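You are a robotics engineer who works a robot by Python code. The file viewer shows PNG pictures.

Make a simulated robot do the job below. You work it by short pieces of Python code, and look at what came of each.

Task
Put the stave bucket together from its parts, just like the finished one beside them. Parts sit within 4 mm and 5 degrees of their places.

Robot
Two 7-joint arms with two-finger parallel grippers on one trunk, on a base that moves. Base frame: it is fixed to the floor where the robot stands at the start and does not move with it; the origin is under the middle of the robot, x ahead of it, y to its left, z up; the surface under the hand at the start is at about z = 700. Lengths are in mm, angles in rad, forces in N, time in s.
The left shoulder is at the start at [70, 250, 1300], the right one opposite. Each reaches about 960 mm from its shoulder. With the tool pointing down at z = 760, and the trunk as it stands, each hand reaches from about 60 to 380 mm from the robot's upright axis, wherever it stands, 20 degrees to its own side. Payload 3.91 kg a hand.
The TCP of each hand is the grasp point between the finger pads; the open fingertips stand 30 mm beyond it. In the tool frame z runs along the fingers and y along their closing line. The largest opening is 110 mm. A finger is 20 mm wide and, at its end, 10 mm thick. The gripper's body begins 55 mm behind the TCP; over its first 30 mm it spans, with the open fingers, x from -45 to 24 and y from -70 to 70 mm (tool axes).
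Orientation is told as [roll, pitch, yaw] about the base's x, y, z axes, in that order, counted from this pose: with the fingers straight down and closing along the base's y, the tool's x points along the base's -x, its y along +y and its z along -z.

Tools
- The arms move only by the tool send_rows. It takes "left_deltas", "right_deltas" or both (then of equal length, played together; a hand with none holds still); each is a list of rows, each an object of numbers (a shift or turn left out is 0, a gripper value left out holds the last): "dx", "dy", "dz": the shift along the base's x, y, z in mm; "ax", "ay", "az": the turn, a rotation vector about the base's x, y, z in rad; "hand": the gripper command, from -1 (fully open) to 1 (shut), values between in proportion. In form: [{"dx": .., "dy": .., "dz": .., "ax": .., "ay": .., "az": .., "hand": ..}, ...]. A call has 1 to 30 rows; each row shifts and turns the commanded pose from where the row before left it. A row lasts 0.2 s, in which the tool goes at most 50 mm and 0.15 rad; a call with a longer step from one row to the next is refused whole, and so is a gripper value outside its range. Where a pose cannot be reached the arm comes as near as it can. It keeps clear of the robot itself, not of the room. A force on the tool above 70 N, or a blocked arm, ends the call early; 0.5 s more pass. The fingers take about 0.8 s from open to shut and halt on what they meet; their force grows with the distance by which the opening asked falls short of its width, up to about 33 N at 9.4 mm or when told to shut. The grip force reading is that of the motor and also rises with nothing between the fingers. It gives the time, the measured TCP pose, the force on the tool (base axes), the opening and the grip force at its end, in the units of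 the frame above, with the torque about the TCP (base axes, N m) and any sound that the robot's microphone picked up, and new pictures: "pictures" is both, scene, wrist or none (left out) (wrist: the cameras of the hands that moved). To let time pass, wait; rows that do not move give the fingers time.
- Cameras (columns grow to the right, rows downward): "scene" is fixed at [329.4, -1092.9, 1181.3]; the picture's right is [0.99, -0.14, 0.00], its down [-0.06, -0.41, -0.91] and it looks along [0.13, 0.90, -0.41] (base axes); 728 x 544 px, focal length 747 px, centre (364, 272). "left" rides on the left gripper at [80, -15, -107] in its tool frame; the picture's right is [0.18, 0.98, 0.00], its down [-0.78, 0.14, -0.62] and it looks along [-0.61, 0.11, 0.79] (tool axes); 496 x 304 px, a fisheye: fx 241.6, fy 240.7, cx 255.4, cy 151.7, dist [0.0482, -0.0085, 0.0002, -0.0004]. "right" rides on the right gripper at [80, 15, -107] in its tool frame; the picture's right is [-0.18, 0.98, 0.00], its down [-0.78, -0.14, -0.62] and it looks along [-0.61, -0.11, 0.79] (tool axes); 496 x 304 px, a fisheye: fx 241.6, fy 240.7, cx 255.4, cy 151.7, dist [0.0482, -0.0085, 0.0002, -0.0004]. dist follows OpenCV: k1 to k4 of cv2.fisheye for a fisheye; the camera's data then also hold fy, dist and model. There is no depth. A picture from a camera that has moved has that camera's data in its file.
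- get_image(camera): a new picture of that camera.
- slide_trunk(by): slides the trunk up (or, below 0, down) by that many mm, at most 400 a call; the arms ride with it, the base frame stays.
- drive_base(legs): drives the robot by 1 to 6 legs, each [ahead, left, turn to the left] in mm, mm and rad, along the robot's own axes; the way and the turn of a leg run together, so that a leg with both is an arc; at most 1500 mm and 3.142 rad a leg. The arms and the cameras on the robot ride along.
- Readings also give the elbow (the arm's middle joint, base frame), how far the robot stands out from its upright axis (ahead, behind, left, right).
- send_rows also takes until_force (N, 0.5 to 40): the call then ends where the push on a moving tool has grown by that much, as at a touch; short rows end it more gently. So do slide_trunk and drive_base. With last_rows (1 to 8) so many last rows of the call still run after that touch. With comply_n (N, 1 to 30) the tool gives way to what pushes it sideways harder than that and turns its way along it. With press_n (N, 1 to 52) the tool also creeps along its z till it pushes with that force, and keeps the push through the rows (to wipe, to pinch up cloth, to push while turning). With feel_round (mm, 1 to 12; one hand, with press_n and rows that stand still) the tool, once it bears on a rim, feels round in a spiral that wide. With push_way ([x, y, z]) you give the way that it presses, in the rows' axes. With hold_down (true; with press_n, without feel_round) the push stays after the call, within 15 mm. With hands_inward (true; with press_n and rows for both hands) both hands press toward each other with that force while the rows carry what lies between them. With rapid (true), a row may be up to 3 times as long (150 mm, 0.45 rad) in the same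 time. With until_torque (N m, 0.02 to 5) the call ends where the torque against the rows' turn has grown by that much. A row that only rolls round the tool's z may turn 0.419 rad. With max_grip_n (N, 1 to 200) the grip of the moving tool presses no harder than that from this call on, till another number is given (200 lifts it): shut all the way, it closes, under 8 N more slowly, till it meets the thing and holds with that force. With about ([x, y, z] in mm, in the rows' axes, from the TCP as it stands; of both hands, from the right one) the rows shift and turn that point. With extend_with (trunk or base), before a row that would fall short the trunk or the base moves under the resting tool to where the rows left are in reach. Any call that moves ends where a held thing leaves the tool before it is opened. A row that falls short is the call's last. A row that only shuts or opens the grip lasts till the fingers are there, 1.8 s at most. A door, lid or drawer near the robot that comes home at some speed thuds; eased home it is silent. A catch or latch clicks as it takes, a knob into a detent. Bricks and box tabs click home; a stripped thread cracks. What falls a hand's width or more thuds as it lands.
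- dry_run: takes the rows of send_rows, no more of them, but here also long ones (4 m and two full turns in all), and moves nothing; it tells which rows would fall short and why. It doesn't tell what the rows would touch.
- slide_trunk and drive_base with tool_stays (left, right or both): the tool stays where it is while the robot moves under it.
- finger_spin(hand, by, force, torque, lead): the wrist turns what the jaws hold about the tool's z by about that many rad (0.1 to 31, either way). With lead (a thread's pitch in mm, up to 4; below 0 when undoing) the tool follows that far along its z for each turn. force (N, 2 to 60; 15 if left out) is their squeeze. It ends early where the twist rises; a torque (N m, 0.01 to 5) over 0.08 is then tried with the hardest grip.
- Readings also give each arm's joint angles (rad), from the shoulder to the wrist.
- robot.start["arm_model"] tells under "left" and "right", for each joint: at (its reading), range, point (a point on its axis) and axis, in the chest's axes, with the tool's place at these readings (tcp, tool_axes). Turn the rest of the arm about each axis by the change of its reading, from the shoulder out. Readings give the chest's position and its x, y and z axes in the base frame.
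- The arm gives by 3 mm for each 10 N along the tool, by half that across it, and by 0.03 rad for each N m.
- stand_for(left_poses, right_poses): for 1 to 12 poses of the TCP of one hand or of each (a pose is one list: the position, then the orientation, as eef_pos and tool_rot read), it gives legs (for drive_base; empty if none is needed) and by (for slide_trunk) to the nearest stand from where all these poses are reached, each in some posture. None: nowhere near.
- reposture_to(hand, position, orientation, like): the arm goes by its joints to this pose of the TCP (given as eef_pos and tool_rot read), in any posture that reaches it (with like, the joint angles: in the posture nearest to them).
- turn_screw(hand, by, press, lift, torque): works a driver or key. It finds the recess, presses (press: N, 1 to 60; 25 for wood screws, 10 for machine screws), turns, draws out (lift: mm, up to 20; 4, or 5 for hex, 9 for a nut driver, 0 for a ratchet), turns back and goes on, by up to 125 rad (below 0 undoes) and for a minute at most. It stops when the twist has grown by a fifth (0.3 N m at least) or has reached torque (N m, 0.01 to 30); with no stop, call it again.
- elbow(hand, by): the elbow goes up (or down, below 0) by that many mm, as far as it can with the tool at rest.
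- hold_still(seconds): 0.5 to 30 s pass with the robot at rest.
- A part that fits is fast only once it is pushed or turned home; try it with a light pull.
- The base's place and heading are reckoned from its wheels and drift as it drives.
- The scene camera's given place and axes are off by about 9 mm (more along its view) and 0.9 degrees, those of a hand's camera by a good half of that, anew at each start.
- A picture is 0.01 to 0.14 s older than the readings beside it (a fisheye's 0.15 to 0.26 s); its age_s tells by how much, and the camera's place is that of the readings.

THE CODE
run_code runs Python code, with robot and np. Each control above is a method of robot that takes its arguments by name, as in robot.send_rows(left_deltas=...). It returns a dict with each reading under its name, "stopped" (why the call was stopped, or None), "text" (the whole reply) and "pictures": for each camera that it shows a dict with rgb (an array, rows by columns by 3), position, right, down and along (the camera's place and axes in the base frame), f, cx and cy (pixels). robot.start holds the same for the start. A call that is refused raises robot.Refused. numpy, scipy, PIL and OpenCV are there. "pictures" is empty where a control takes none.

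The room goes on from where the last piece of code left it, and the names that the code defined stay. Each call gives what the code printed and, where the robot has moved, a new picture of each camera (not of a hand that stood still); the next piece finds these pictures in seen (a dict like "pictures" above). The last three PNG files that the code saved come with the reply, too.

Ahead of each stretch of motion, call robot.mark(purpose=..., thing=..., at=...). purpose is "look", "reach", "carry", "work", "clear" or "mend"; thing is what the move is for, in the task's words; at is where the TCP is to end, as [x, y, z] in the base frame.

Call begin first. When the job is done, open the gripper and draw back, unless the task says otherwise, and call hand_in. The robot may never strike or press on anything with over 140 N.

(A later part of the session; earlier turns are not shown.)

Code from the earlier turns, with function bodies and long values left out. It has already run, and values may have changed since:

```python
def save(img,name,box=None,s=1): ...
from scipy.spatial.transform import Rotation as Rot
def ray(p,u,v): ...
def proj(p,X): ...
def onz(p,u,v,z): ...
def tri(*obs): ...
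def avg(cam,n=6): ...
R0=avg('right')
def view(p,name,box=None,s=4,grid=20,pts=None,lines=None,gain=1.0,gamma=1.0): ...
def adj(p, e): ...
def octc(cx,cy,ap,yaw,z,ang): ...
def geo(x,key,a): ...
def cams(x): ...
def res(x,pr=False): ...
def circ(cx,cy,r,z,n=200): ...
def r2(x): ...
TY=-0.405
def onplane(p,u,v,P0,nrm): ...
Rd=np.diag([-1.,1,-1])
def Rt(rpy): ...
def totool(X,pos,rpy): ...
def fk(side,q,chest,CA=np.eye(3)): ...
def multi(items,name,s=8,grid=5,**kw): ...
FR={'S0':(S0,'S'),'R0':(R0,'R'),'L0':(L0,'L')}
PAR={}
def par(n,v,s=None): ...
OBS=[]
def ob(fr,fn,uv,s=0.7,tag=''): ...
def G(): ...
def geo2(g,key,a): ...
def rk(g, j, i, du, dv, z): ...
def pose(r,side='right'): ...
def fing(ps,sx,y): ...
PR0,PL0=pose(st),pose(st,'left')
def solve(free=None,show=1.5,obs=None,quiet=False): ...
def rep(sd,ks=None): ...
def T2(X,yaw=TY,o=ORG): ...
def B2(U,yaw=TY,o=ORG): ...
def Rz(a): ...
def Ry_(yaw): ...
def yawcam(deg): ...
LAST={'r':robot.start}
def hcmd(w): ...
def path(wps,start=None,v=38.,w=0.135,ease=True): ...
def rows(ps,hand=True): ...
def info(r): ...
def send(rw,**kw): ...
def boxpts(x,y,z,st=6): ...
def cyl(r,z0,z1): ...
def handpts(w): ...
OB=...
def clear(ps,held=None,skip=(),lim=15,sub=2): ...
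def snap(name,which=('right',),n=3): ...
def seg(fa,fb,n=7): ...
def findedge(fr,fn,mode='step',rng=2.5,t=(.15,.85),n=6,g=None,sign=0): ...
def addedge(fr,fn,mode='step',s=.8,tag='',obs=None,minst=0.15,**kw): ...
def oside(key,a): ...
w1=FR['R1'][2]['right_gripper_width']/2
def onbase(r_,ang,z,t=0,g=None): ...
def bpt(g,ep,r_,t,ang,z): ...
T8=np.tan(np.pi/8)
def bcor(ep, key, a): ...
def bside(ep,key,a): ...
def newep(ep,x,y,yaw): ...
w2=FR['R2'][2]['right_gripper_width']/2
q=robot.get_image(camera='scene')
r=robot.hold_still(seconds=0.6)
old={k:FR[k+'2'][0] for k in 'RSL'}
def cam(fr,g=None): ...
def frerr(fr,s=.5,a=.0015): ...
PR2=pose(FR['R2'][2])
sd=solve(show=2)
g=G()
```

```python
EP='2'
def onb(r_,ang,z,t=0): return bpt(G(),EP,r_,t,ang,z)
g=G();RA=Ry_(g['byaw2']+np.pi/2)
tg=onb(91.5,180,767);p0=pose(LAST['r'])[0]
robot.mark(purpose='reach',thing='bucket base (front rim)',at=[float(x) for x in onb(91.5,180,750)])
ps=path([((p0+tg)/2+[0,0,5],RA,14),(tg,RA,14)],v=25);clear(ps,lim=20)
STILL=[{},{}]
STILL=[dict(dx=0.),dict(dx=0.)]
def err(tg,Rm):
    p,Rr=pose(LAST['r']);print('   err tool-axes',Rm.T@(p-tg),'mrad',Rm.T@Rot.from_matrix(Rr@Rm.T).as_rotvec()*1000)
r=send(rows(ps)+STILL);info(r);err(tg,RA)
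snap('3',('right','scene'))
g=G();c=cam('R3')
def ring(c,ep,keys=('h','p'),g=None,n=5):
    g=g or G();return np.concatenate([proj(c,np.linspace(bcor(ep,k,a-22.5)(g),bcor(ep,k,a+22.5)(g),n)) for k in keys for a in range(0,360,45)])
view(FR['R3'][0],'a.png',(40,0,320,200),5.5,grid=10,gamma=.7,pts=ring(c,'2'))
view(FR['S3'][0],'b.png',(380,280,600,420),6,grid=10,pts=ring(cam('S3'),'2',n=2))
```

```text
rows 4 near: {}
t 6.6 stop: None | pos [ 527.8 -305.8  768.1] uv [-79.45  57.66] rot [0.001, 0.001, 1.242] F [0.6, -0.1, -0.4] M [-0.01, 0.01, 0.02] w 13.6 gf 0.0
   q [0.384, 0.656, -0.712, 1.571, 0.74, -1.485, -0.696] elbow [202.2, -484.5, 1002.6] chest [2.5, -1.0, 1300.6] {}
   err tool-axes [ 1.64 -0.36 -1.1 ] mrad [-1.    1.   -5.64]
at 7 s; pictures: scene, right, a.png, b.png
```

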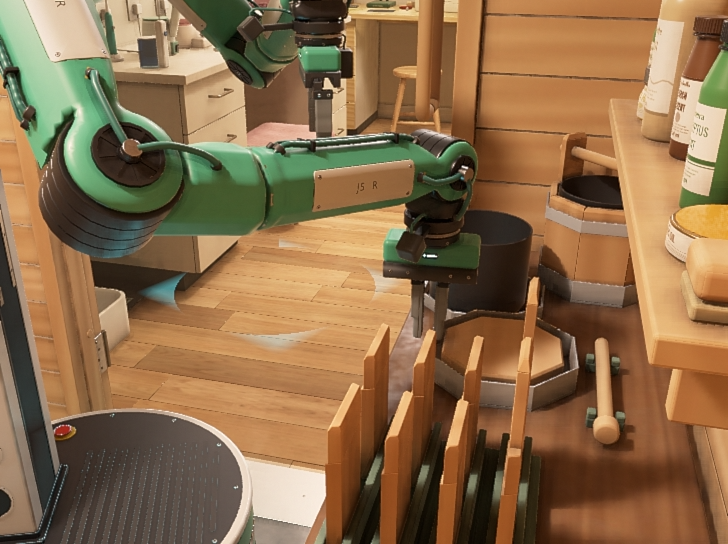

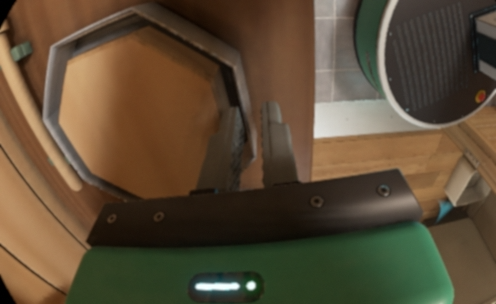

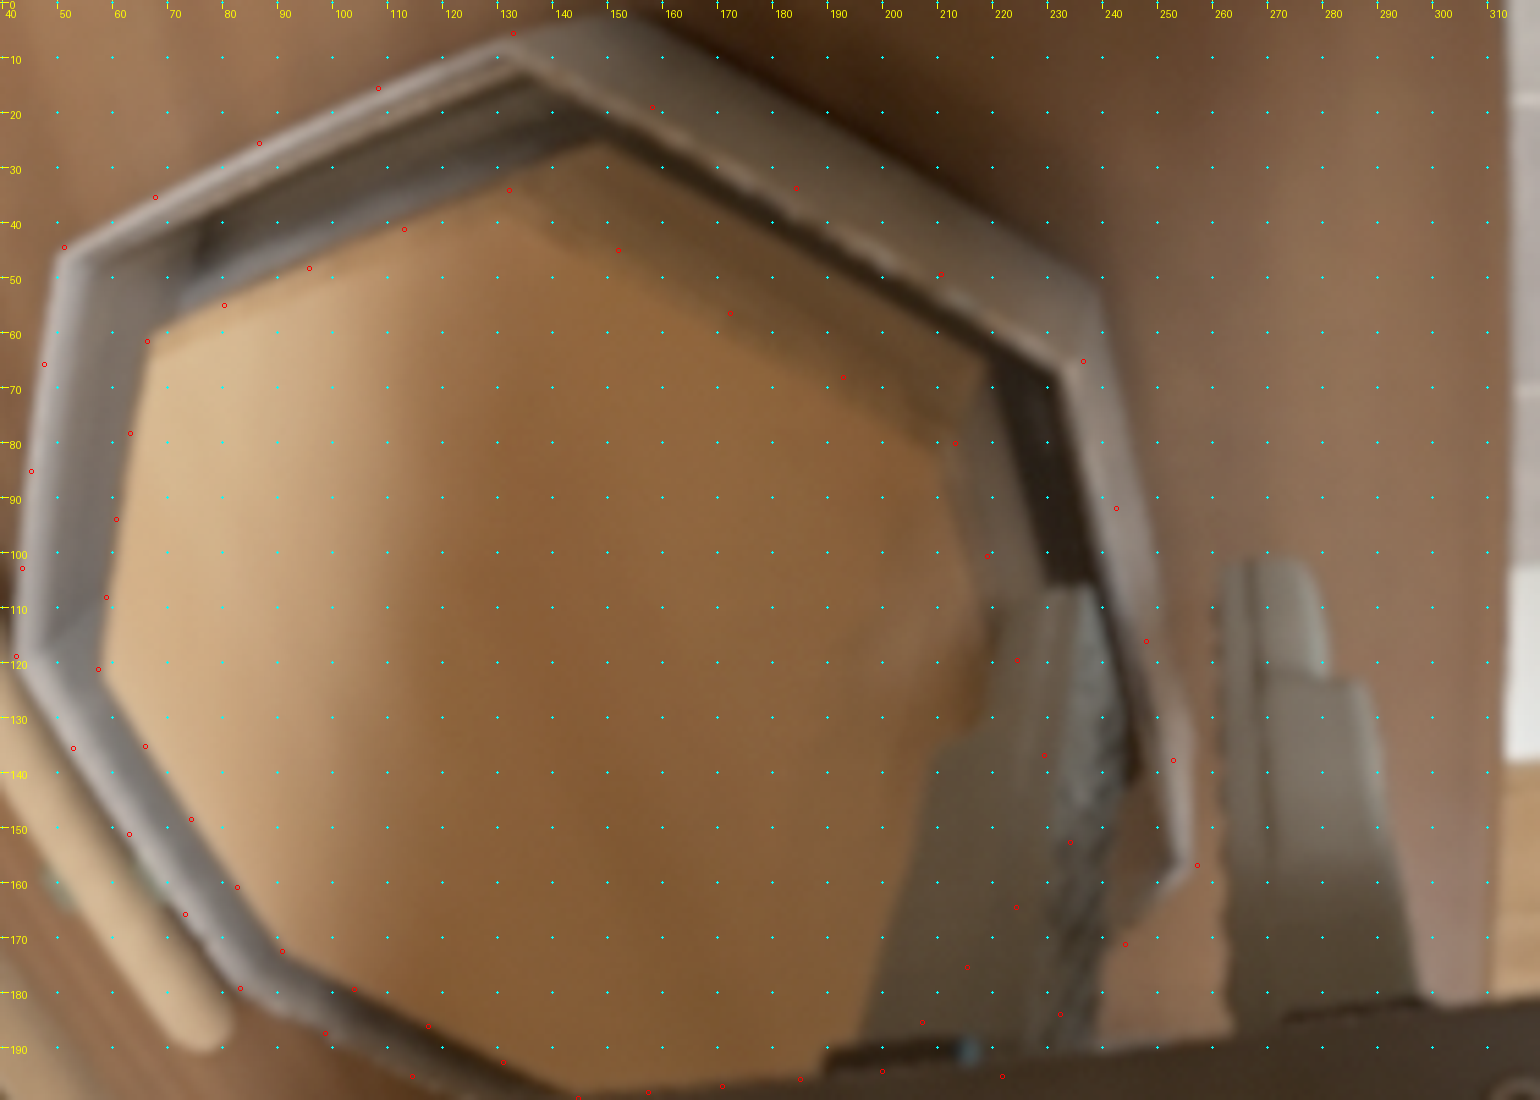

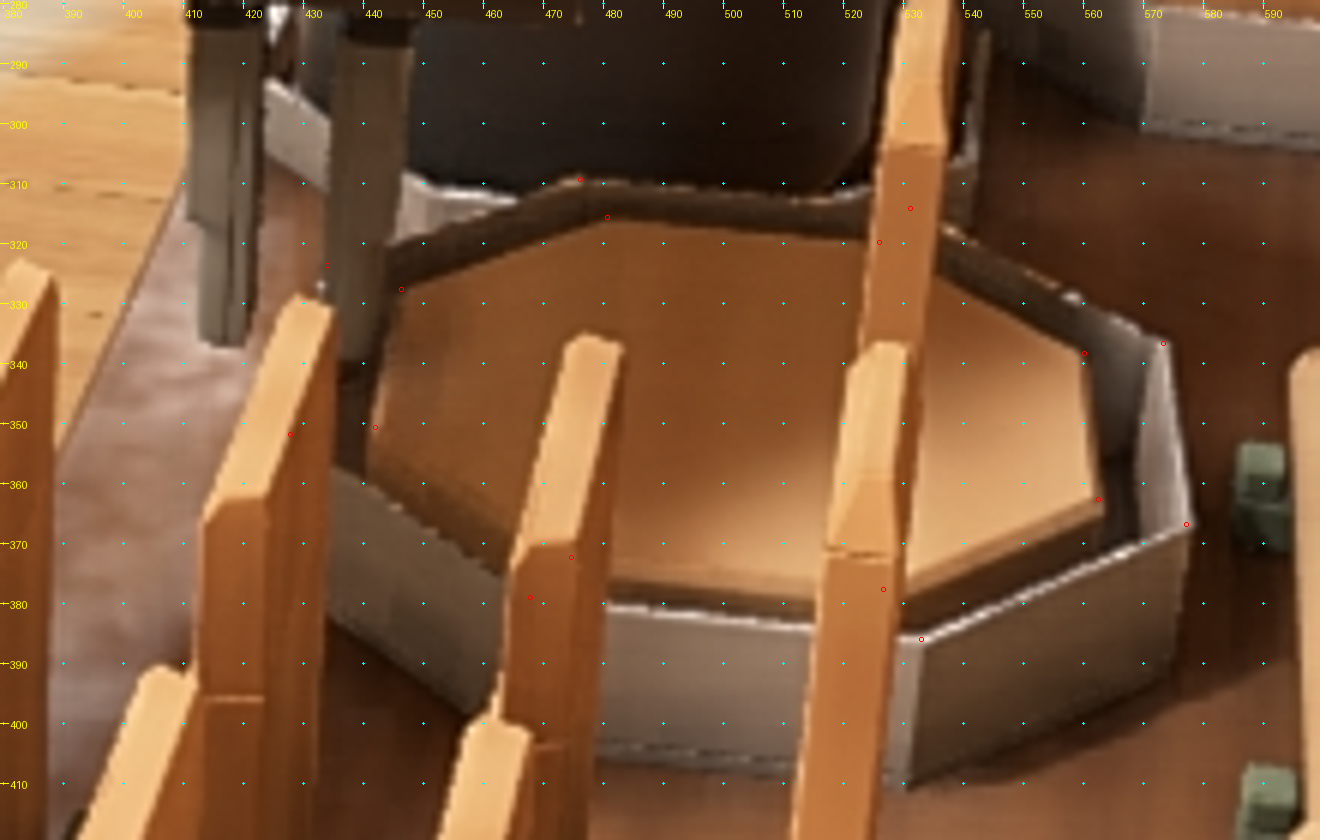

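```python
# nominal mount of the right camera in the tool frame
ms=[]
for k in('R0','R1','R2','R3'):
    p=FR[k][0];ps_=pose(FR[k][2]) if len(FR[k])>2 else PR0
    ms.append(np.c_[ps_[1].T@(p['position']-ps_[0]),ps_[1].T@np.array([p['right'],p['down'],p['along']]).T])
    print(k,ms[-1][:,0],ms[-1][:,3]*100)
FR['R0']=(R0,'R',robot.start)
```

```text
R0 [  81.09   14.49 -108.89] [-60.46 -10.98  78.9 ]
R1 [  79.77   13.76 -107.95] [-60.73 -10.87  78.7 ]
R2 [  81.14   14.86 -108.18] [-60.54 -10.99  78.83]
R3 [  79.8    13.49 -105.81] [-60.64 -10.96  78.76]
at 7 s; pictures: none, as the robot has not moved
```

```python
MA=np.mean([m[:,1:] for m in ms],0);U_,_,V_=np.linalg.svd(MA);MA=U_@V_;MP=np.array([80,15,-107.])
print(MA.T*100)
def campose(p):
    Rm=np.array([p['right'],p['down'],p['along']]).T@MA.T;U_,_,V_=np.linalg.svd(Rm);Rm=U_@V_
    return np.array(p['position'])-Rm@MP,Rm
cmds=[(445.4,-522.6,1000.9),(495.68,-361.71,830),(495.0,-360.07,768.4),(529.2,-306.3,766.9)]
for k,cm in zip(('R0','R1','R2','R3'),cmds):
    r_=FR[k][2];a=campose(FR[k][0]);b=pose(r_);f=fk('right',r_['right_joint angles'],np.array(r_['chest position']),np.array(r_['chest axes']).T)
    eul=lambda M:Rot.from_matrix(M@Rd.T).as_euler('xyz')*1000
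    print(k,'cam',a[0]-cm,eul(a[1]),'| read',b[0]-cm,eul(b[1]),'| fk',f[0]-cm,eul(f[1]))
print([robot.get_image(camera='right')['pictures']['right']['position'] for i in range(3)],r['pictures'].keys(),seen['right']['position'])
```

```text
[[-17.78  98.41   0.  ]
 [-77.54 -14.01 -61.57]
 [-60.59 -10.95  78.8 ]]
R0 cam [-1.27 -0.55  1.75] [ 2.1   1.45 -0.97] | read [0. 0. 0.] [1. 0. 1.] | fk [-1.27  0.86  1.44] [-0.3  -0.55  0.37]
R1 cam [-1.06  1.74  0.68] [   1.59    2.43 1235.78] | read [-2.28  1.71 -0.4 ] [   2.    4. 1234.] | fk [-3.05  3.08  0.17] [  -0.54    1.94 1236.62]
R2 cam [-1.82  0.96  1.23] [   0.3    -0.44 1241.08] | read [-1.6   2.17  0.1 ] [   0.   -1. 1242.] | fk [-2.89  1.7   0.63] [  -1.01    0.07 1242.85]
R3 cam [0.13 0.26 0.06] [   0.01    0.56 1243.11] | read [-1.4  0.5  1.2] [   1.    1. 1242.] | fk [-1.8   1.92  0.85] [  -1.14    1.24 1242.59]
[array([ 489.4, -376.9,  874. ]), array([ 489.4, -376.9,  874. ]), array([ 489.4, -376.9,  874. ])] dict_keys([]) [ 489.4 -376.9  874. ]
at 7 s; pictures: none, as the robot has not moved
```

```python
TP={}
def avgpose(a,b): return (a[0]+b[0])/2,Rot.from_matrix([a[1],b[1]]).mean().as_matrix()
def tp(n,g):
    p,Rm=TP[n]
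    if f'T{n}_0' in g:
        e=np.array([g[f'T{n}_{i}'] for i in range(6)]);return p+e[:3],Rot.from_rotvec(e[3:]).as_matrix()@Rm
    return p,Rm
def regpose(n,s=.5,a=.0008):
    TP[n]=avgpose(campose(FR['R'+n][0]),pose(FR['R'+n][2]))
    for i in range(6): par(f'T{n}_{i}',0,s if i<3 else a)
for k in [k for k in PAR if k[:3] in('R0_','R1_','R2_')]: del PAR[k]
regpose('0');regpose('1',1.2,.003);regpose('2');regpose('3')
def cam(fr,g=None):
    g=g or G();p,c=FR[fr][:2]
    e=np.array([g[f'{c}{i}'] for i in range(6)])
    if c=='R':
        P_,Rm=tp(fr[1:],g);p=dict(p,position=P_+Rm@MP);p['right'],p['down'],p['along']=(Rm@MA).T
    return adj(p,e)
def tpt(n,X):
    def f(g):
        P_,Rm=tp(n,g);return P_+Rm@np.array(X(g) if callable(X) else X,float)
    return f
def tip(n,sx,y): return tpt(n,lambda g:[sx*g['fw'],y+np.sign(y)*g['pad'],g['ftip']])
par('pad',.5,.7)
OBS[:]=[o for o in OBS if o[4] not in('fR','fRn','tipR','t')]
ob('S0',tip('0',1,55),(378.7,202.4),.5,'fR');ob('S0',tip('0',-1,55),(399.4,201.7),.5,'fR');ob('S0',tpt('0',lambda g:[0,-64.5,g['ftip']]),(415.8,253.3),.7,'fRn')
for sx,y,uv in[(1,-55,(170.3,118.5)),(-1,-55,(179.7,141.5)),(1,55,(335,92)),(-1,55,(335.3,117))]: ob('R0',tip('0',sx,y),uv,.8,'tipR')
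for sx,y,uv in[(1,-w1,(225.5,108.7)),(-1,-w1,(233,133)),(1,w1,(273.7,99.7))]: ob('R1',tip('1',sx,y),uv,.8,'tipR')
for sx,y,uv in[(1,-w2,(237.8,106)),(1,w2,(262,101.3))]: ob('R3',tip('3',sx,y),uv,.6,'tipR')
ob('S1',tip('1',1,w1),(396.3,314.3),.6,'t');ob('S1',tip('1',1,-w1),(423.6,317.2),.6,'t');ob('S2',tip('2',1,w2),(401.8,361.0),.8,'t');ob('S3',tip('3',1,w2),(420.3,337.3),.6,'t');ob('S3',tip('3',1,-w2),(434.5,339.3),.8,'t')
for key,d in [('h',{247.5:(130.5,8),292.5:(51,46),337.5:(43,119),22.5:(83,179.5),157.5:(254.8,158),202.5:(234,67)}),('p',{292.5:(67,65),337.5:(58,123),22.5:(90.5,172.5),202.5:(211,81.5)}),('b',{202.5:(239.5,52)})]:
    for a,uv in d.items(): ob('R3',bcor('2',key,a),uv,.8,f'{key}{a}')
sd=solve(show=2);rep(sd,[k for k in sd if k[0] not in 'dT'])
def inbase(X,ang,g=None,ep=None):
    g=g or G();ep=ep or EP;return T2(X,g['byaw'+ep]+np.radians(ang),(g['bx'+ep],g['by'+ep]))
g=G();P_,Rm=tp('3',g);print('TCP in slot axes',inbase(P_,180),'yaw off',Rot.from_matrix(Rm@Ry_(g['byaw2']+np.pi/2).T).as_rotvec()*1000)
```

```text
off R0 hoopT -67.5 [-2.08 -2.15]
  off R2 p247.5 [ 1.49 -2.33]
  off L2 h202.5 [-2.29  0.49]
  off L2 h247.5 [-2.03  2.44]
S0=-0.7±1.5; S1=-9.5±1.5; S2=-12.3±2.1; S3=-0.0045±0.0015; S4=0.0037±0.0017; S5=-0.0049±0.0016; R0=2.5±0.4; R1=1.2±0.5; R2=-0.8±0.7; R3=-0.0102±0.0024; R4=-0.0064±0.0021; R5=0.0017±0.0019; L0=2.7±0.5; L1=4.1±0.7; L2=0.4±0.9; L3=-0.0025±0.0029; L4=0.0040±0.0023; L5=-0.0011±0.0020; bx=579.4±0.6; by=-390.3±0.6; byaw=-0.3305±0.0029; ap=87.5±0.2; zT=733.4±0.8; z0=699.6±1.0; app=70.9±0.2; zp=733.1±0.9; ux=648.0±0.8; uy=-146.6±0.9; uyaw=-0.3915±0.0072; uap=85.4±0.4; uh=17.6±0.6; fx=841.6±1.6; fy=-104.5±1.8; fyaw=-0.3986±0.0147; fz=809.1±1.2; kx=413.2±0.7; ky=-550.3±0.7; kyaw=-0.4052±0.0045; kdu=45.6±0.4; kdv=109.0±0.7; sw=58.9±0.6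; kz=847.3±0.8; ftip=30.1±0.5; fw=9.8±0.2; bx2=615.3±0.6; by2=-334.9±0.5; byaw2=-0.3356±0.0029; pad=0.9±0.2
TCP in slot axes [ 92.1    1.24 767.16] yaw off [-0.53  0.82  7.31]
at 7 s; pictures: none, as the robot has not moved
```

```python
RA=Ry_(g['byaw2']+np.pi/2)
tg=onb(91.4,180,750)
ps=path([(onb(91.4,180,763),RA,14),(tg,RA,14)],start=(P_,Rm),v=6,ease=False)
r=send(rows(ps),until_force=8);info(r);err(tg,RA)
if r['stopped'] is None:
    # close while following the inner pad, so that the base is not jerked
    d=onb(88,180,750)-tg
    r=send([dict(dx=d[0],dy=d[1],hand=hcmd(6)),dict(hand=1.0),dict(dx=0.),dict(dx=0.)],max_grip_n=30);info(r)
```

```text
t 7.7 stop: None | pos [ 528.5 -304.3  750.5] uv [-79.39  59.32] rot [-0.006, 0.002, 1.234] F [-0.2, 0.0, 0.5] M [0.01, 0.02, -0.03] w 13.6 gf 0.2
   q [0.375, 0.641, -0.719, 1.534, 0.721, -1.445, -0.698] elbow [207.3, -478.6, 998.0] chest [2.6, -0.9, 1300.6] {}
   err tool-axes [-0.36  0.6  -0.5 ] mrad [6.   2.   1.22]
t 8.6 stop: None | pos [ 529.  -305.3  749.9] uv [-78.54  58.59] rot [-0.002, -0.004, 1.235] F [-2.8, 1.0, 0.6] M [-0.05, 0.03, 0.01] w 2.6 gf 33.1
   q [0.38, 0.639, -0.719, 1.525, 0.726, -1.447, -0.705] elbow [207.6, -477.7, 1001.1] chest [2.7, -1.1, 1300.2] {}
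at 9 s; pictures: scene, right
```

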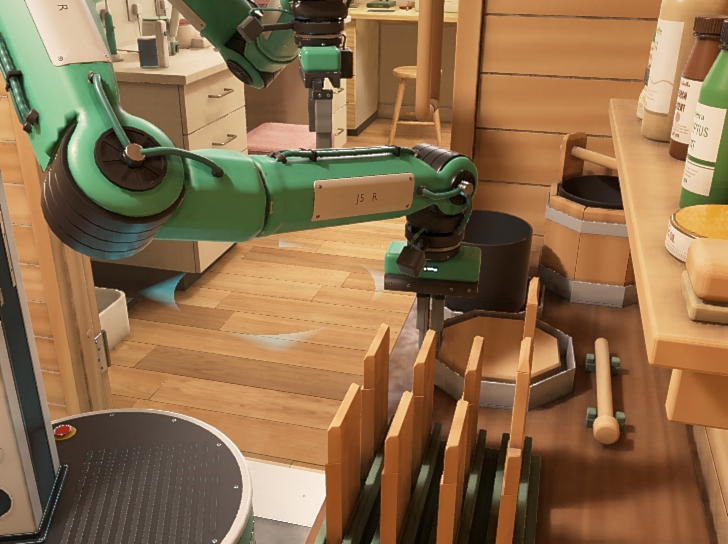

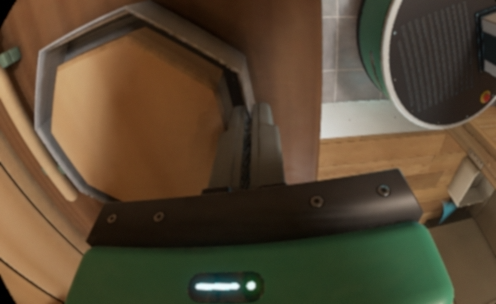

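```python
p0,R_0=pose(LAST['r']);d=B2([-44.5,-40,0])-B2([0,0,0])
robot.mark(purpose='carry',thing='bucket base (out from under the shelf)',at=[float(x) for x in p0+d])
ps=path([(p0+d,R_0,None)],v=11);clear(ps,lim=20)
r=send(rows(ps,hand=False)+STILL);info(r)
snap('4',('right','scene'));regpose('4')
view(FR['R4'][0],'a.png',(20,0,320,200),5,grid=10,gamma=.7)
view(FR['S4'][0],'b.png',(340,280,600,450),6,grid=10)
```

```text
rows 7 near: {('fing', 'bench'): (19.8, 1)}
t 10.5 stop: None | pos [ 475.5 -324.7  751. ] uv [-120.07   19.68] rot [-0.005, -0.003, 1.238] F [0.3, 0.2, 0.6] M [0.07, -0.04, 0.13] w 2.6 gf 33.1
   q [0.246, 0.737, -0.679, 1.677, 0.726, -1.422, -0.668] elbow [156.4, -510.6, 1008.1] chest [2.9, -1.3, 1300.3] {}
at 11 s; pictures: scene, right, a.png, b.png
```

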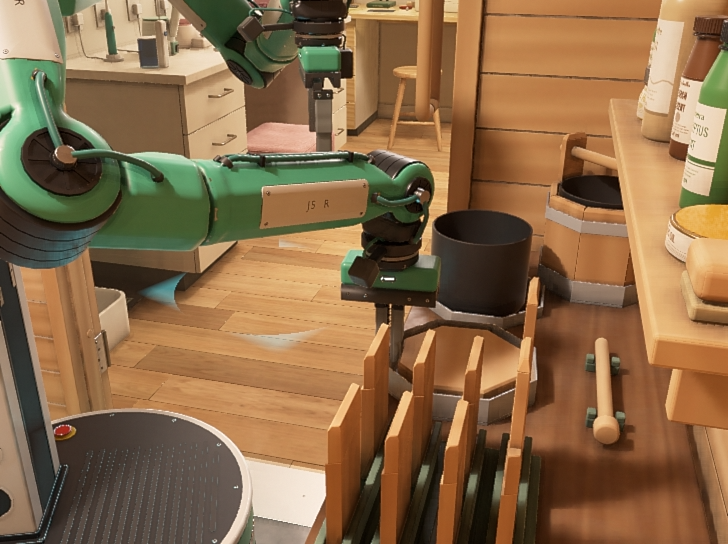

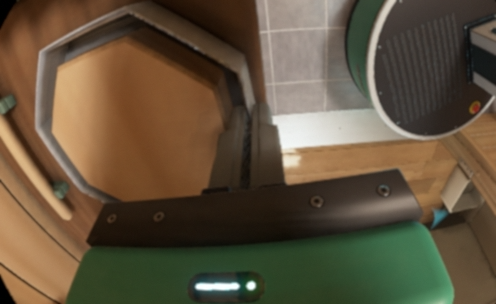

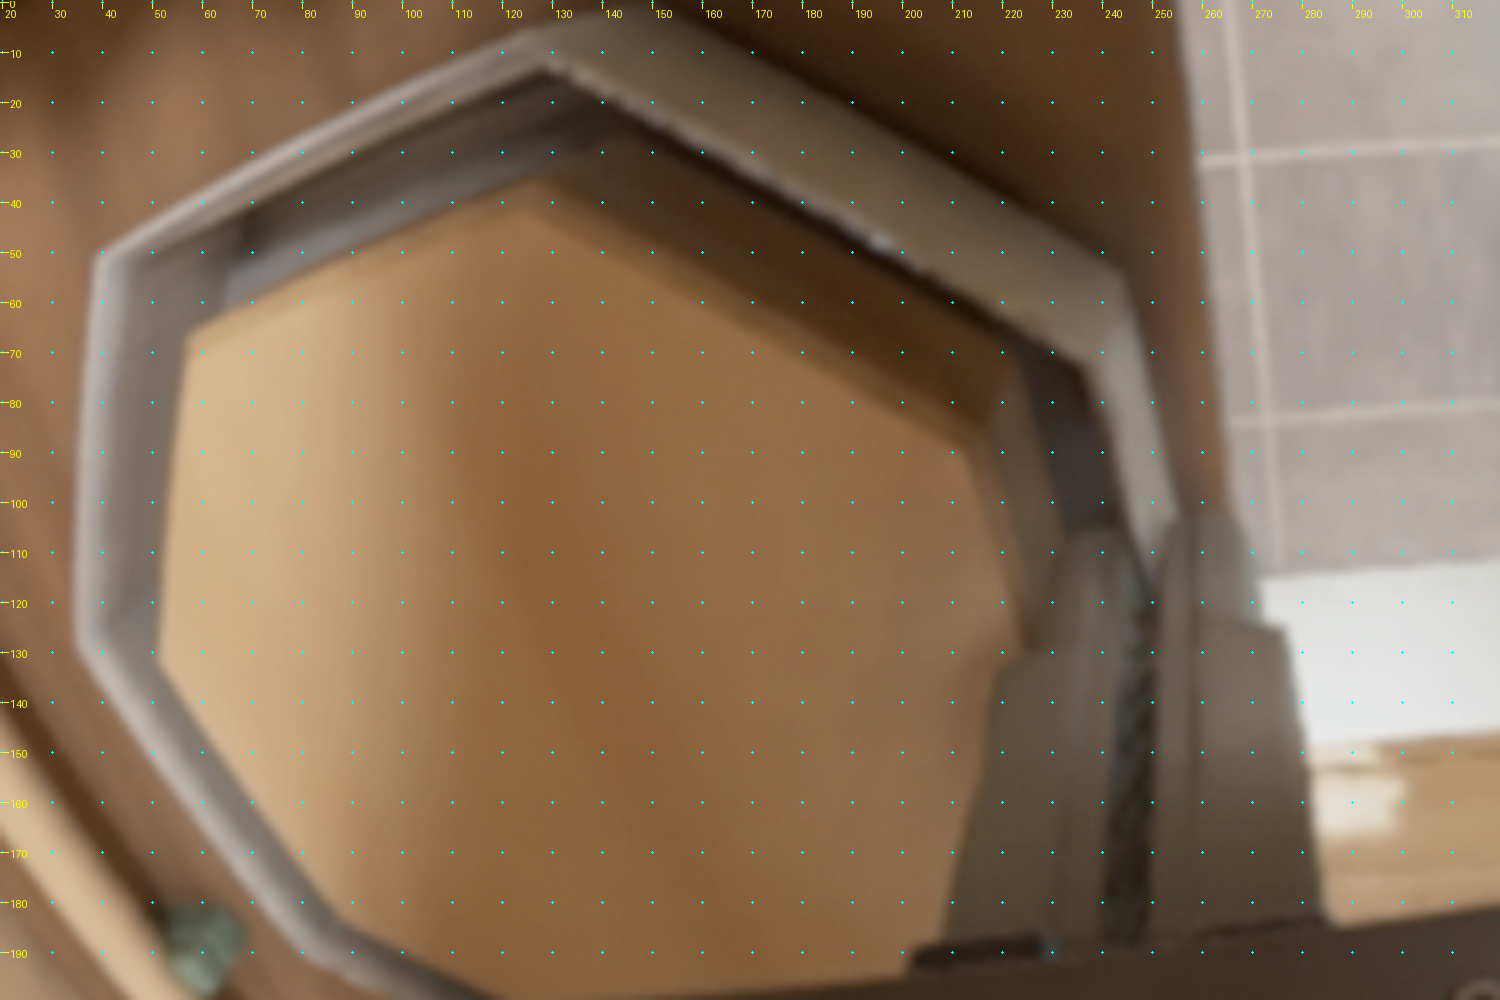

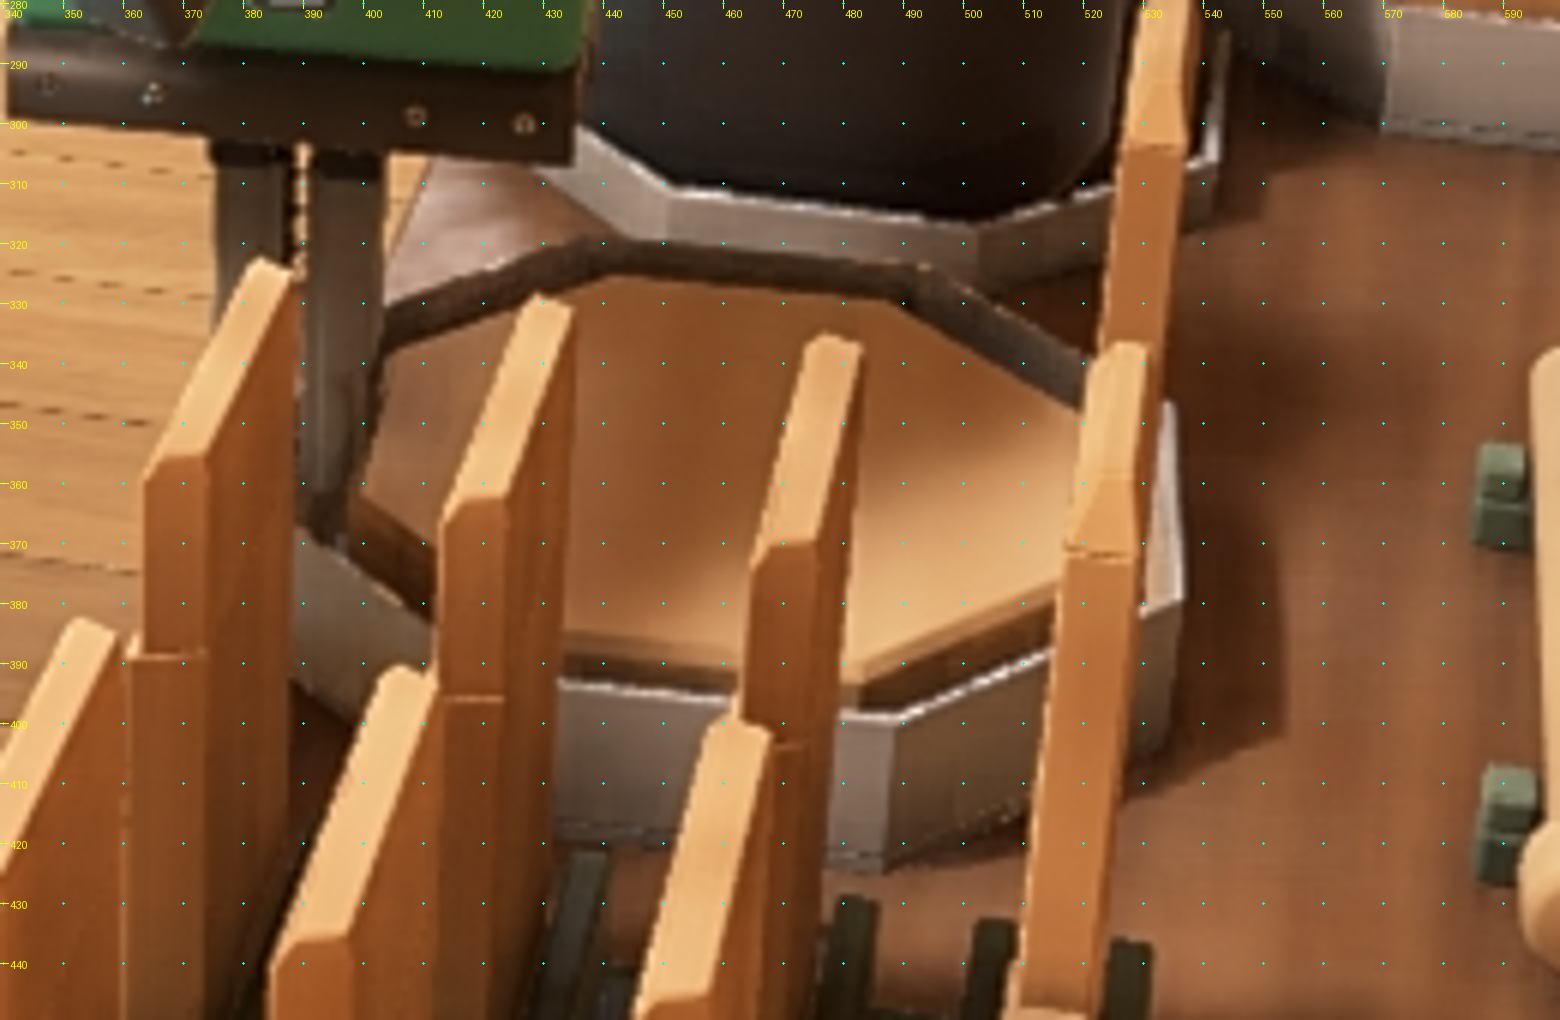

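```python
def bcor(ep,key,a):
    def f(g):
        ap,z={'h':(g['ap'],g['zT']),'p':(g['app'],g['zp']),'b':(g['apo'],g['z0']),'c':(g['apc'],g['zp']-g['ch']),'i':(g['api'],g['zT']-g['ch']),'g':(g['apc'],g['zg']),'o':(g['api'],g['zg'])}[key]
        return bpt(g,ep,ap,ap*T8,a-22.5,z)
    return f
par('apo',88,1);par('apc',73,2);par('api',85,2);par('ch',4,1.5);par('zg',703,2)
pb=B2([-33,26,0]);newep('4',pb[0],pb[1],-0.335)
for fr,key,d in [('R4','h',{247.5:(123.5,7),292.5:(39.5,51),337.5:(35.5,127),22.5:(80,191),202.5:(238,72)}),('R4','p',{247.5:(122,43),292.5:(57,71),337.5:(51.5,131),22.5:(88,184.5),202.5:(212,90)}),('R4','c',{247.5:(126,35),292.5:(57,66.5),202.5:(217.5,84.5)}),('R4','b',{202.5:(244.5,54)}),
 ('S4','h',{-22.5:(536.5,379),22.5:(534.5,346.5),67.5:(494.5,323.5),112.5:(438,319),292.5:(488.5,399)}),('S4','p',{67.5:(487,329.5),112.5:(442.5,325.5),292.5:(483,389.5)}),('S4','c',{292.5:(483,393)}),('S4','b',{292.5:(487,425)})]:
    for a,uv in d.items(): ob(fr,bcor('4',key,a),uv,.8,f'{key}{a}')
sd=solve(show=2);rep(sd,[k for k in sd if k[0] not in 'dT'])
aq=[]
for key,a,mode,kw in [('h',270,'ridge',{}),('h',225,'ridge',{}),('h',315,'ridge',{}),('h',0,'ridge',{}),('c',270,'red',{}),('i',270,'step',dict(t=(.35,.85))),('p',315,'red',{}),('p',0,'red',{}),('c',225,'step',{}),('b',225,'step',{}),('g',180,'red',dict(t=(.55,.9)))]:
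    aq+=list(addedge('R4',bside('4',key,a),mode,.6,f'{key}{a}',rng=2.5,**kw))
sd=solve(show=2);rep(sd,[k for k in sd if k[0] not in 'dT'])
view(FR['R4'][0],'a.png',(20,0,320,200),5,grid=10,gamma=.7,pts=aq,lines=[proj(cam('R4'),bside('4',k,a)(G())) for k in 'ci' for a in(180,270)])
EP='4';g=G();print(T2([g['bx4'],g['by4'],0]),np.degrees(g['byaw4']-TY),inbase(tp('4',g)[0],180))
```

```text
off R0 hoopT -67.5 [-2.15 -2.15]
  off S2 p157.5 [ 2.01 -1.65]
  off L2 h202.5 [-2.25  0.48]
  off L2 h247.5 [-1.99  2.39]
  off R4 h337.5 [-0.06  2.03]
  off R4 p247.5 [ 1.48 -2.5 ]
S0=-0.4±1.6; S1=-9.3±1.4; S2=-12.8±2.0; S3=-0.0044±0.0015; S4=0.0034±0.0017; S5=-0.0051±0.0015; R0=2.7±0.4; R1=1.2±0.5; R2=-0.9±0.7; R3=-0.0102±0.0022; R4=-0.0075±0.0020; R5=0.0018±0.0018; L0=2.8±0.5; L1=4.1±0.7; L2=0.4±0.9; L3=-0.0026±0.0029; L4=0.0032±0.0022; L5=-0.0014±0.0020; bx=579.5±0.6; by=-390.6±0.5; byaw=-0.3310±0.0029; ap=87.5±0.2; zT=733.5±0.8; z0=699.8±0.9; app=70.6±0.2; zp=733.5±0.8; ux=648.1±0.8; uy=-146.9±0.9; uyaw=-0.3918±0.0072; uap=85.4±0.4; uh=17.5±0.6; fx=841.5±1.5; fy=-104.8±1.8; fyaw=-0.3982±0.0146; fz=809.3±1.1; kx=413.4±0.7; ky=-550.4±0.6; kyaw=-0.4052±0.0045; kdu=45.6±0.4; kdv=109.1±0.7; sw=58.9±0.6; kz=847.1±0.8; ftip=30.1±0.5; fw=9.8±0.2; bx2=615.3±0.6; by2=-335.2±0.5; byaw2=-0.3365±0.0029; pad=0.9±0.2; apo=88.7±0.5; apc=72.9±0.4; api=85.0±2.0; ch=3.2±0.6; zg=703.0±2.0; bx4=558.1±0.5; by4=-353.4±0.6; byaw4=-0.3299±0.0030
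  off R0 hoopT -67.5 [-2.14 -2.2 ]
  off R0 plate 202.5 [2.02 0.8 ]
  off L2 h202.5 [-2.22  0.48]
  off L2 h247.5 [-1.93  2.38]
  off R4 p247.5 [ 1.16 -2.61]
S0=-0.5±1.6; S1=-9.3±1.4; S2=-12.8±1.9; S3=-0.0043±0.0015; S4=0.0035±0.0017; S5=-0.0053±0.0015; R0=2.8±0.4; R1=1.1±0.5; R2=-1.0±0.7; R3=-0.0109±0.0022; R4=-0.0081±0.0020; R5=0.0013±0.0018; L0=2.9±0.5; L1=4.1±0.7; L2=0.3±0.9; L3=-0.0028±0.0029; L4=0.0027±0.0022; L5=-0.0015±0.0020; bx=579.5±0.5; by=-390.7±0.5; byaw=-0.3310±0.0029; ap=87.4±0.2; zT=733.7±0.8; z0=700.0±0.9; app=70.6±0.2; zp=733.8±0.8; ux=648.1±0.8; uy=-147.1±0.9; uyaw=-0.3918±0.0072; uap=85.4±0.4; uh=17.5±0.6; fx=841.5±1.5; fy=-104.8±1.8; fyaw=-0.3978±0.0146; fz=809.5±1.1; kx=413.4±0.7; ky=-550.4±0.6; kyaw=-0.4051±0.0045; kdu=45.6±0.4; kdv=109.1±0.7; sw=58.9±0.6; kz=847.3±0.8; ftip=30.1±0.5; fw=9.8±0.2; bx2=615.3±0.6; by2=-335.3±0.5; byaw2=-0.3363±0.0029; pad=0.9±0.2; apo=88.7±0.4; apc=73.0±0.3; api=84.1±0.4; ch=2.9±0.5; zg=702.1±1.5; bx4=558.1±0.5; by4=-353.6±0.6; byaw4=-0.3311±0.0028
[-32.78  25.67   0.  ] 4.2343954290875 [ 87.66  -0.19 751.06]
at 11 s; pictures: a.png
```

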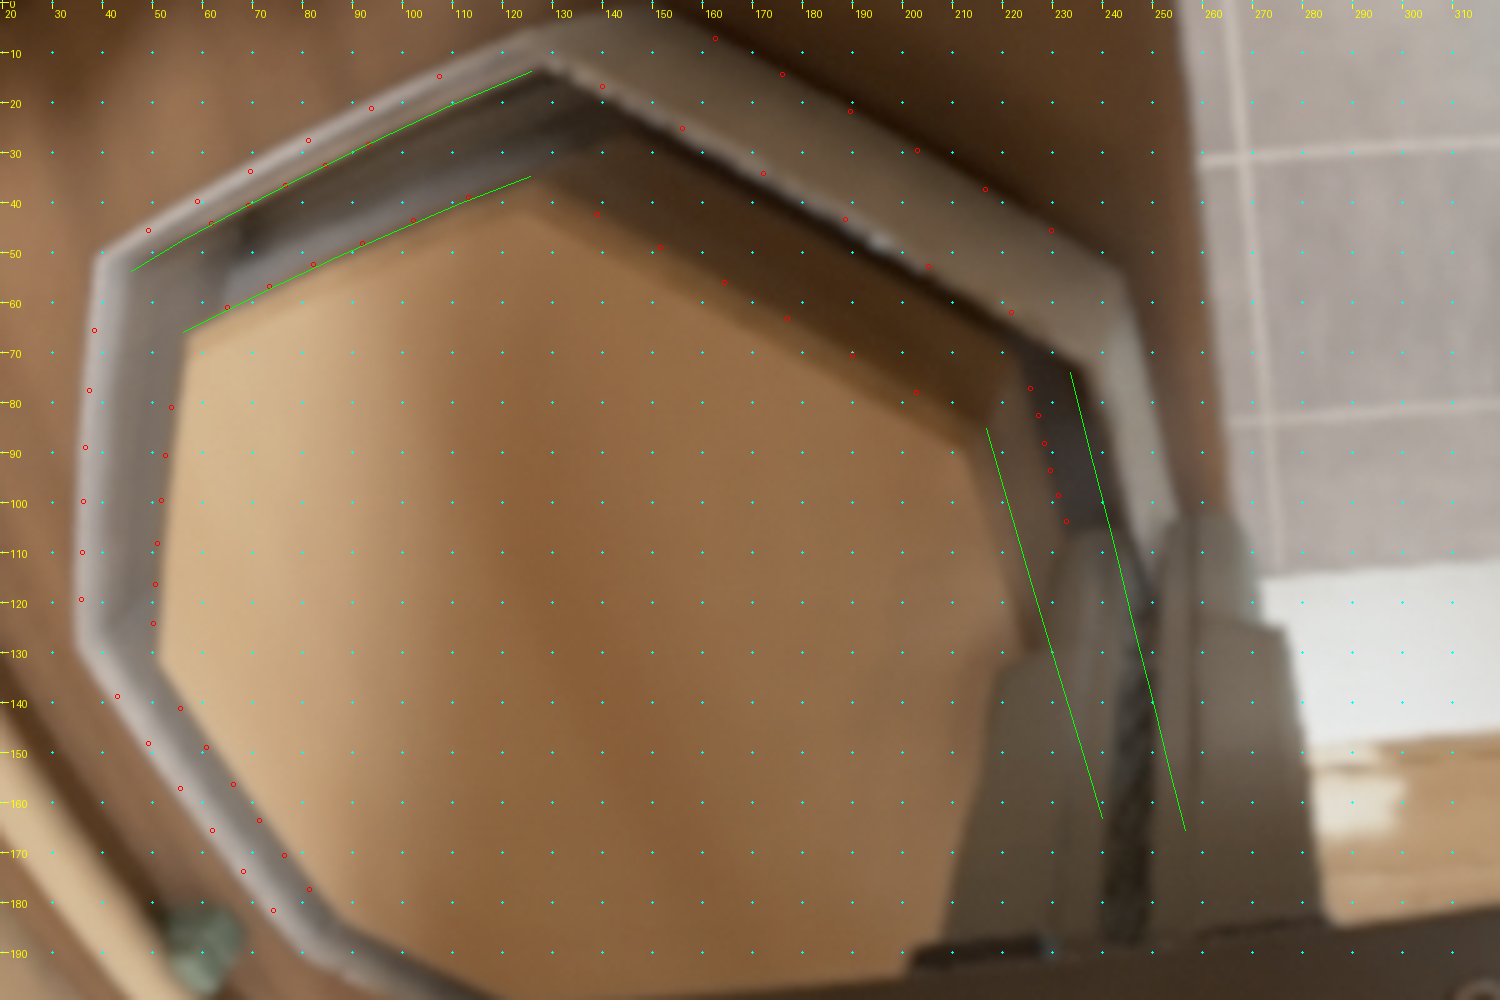

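```python
def est():
    r=LAST['r'];p=robot.get_image(camera='right')['pictures']['right'];return avgpose(campose(p),pose(r))
def rackp(j,i,z,du=-4.8): return rk(G(),j,i,du,0,z)
g=G();KY=g['kyaw'];RKA=Ry_(KY+np.pi/2);RKB=Ry_(KY-np.pi/2)
OB['base']=(np.r_[T2([g['bx4'],g['by4'],0])[:2],717],[89,89,17],g['byaw4']-TY)
robot.mark(purpose='clear',thing='bucket base',at=[float(x) for x in onb(89,180,790)])
LAST['w']=2.6
p0,R_0=tp('4',g);d=onb(1.2,180,0)-onb(0,180,0)
rw=[dict(dx=d[0],dy=d[1],hand=hcmd(6.5)),dict(dx=0.)];LAST['w']=6.5
ps=path([(p0+d+[0,0,16],R_0,6.5,14),(p0+d+[0,0,40],R_0,6.5,30)],start=(p0+d,R_0),ease=False)
ps2=path([(B2([-112,-50,865]),Ry_(KY+np.pi/2+.03),24),(B2([-99,-115,890]),RKA,32),(rackp('f',0,888),RKA,32)],start=ps[-1][:2])
clear(ps+ps2[1:],lim=20)
r=send(rw+rows(ps));
robot.mark(purpose='reach',thing='stave 1',at=[float(x) for x in rackp('f',0,847)])
r=send(rows(ps2)+STILL);info(r);err(rackp('f',0,888),RKA)
snap('5',('right','scene'));regpose('5')
def stavewire(f,ear=False):
    # f(du,dv,z from top) -> 3D; du from the inner face (outward negative)
    hw=lambda du:29.5-du*T8
    Ls=[]
    for s_ in(1,-1):
        Ls.append([f(0,s_*hw(0),0),f(0,s_*hw(0),-139),f(-11,s_*hw(-11),-139),f(-11,s_*hw(-11),-35),f(-9.3,s_*hw(-9.3),-35),f(-9.3,s_*hw(-9.3),-5),f(-6,s_*hw(-6),0),f(0,s_*hw(0),0)])
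    Ls+=[[a,b] for a,b in zip(Ls[0][:7],Ls[1][:7])]
    return Ls
def pl(c,Ls): return [proj(c,np.concatenate([np.linspace(a,b,6) for a,b in zip(l[:-1],l[1:])])) for l in Ls]
g=G();c=cam('R5')
ln=sum([pl(c,stavewire(lambda du,dv,z:rk(g,'f',i,du,dv,g['kz']+z))) for i in(0,1)],[])
view(FR['R5'][0],'a.png',(100,0,340,200),6,grid=10,gamma=.8)
view(FR['R5'][0],'b.png',(100,0,340,200),6,grid=10,gamma=.8,lines=ln)
```

```text
rows 9 near: {('fing', 'base'): (-6.1, 1), ('fing', 'f0'): (12.1, 7), ('fing', 'f1'): (16.1, 9)}
t 13.6 stop: None | pos [ 431.3 -498.6  889.5] uv [ -92.17 -157.56] rot [0.003, -0.001, 1.161] F [-0.7, -0.1, 0.9] M [0.01, 0.03, 0.0] w 34.7 gf 0.0
   q [0.019, 1.234, -0.358, 1.873, 1.143, -1.367, -0.75] elbow [91.2, -624.8, 1162.9] chest [0.8, -1.3, 1300.7] {}
   err tool-axes [-0.34 -0.83 -1.5 ] mrad [-3.   -1.01  4.68]
at 14 s; pictures: scene, right, a.png, b.png
```

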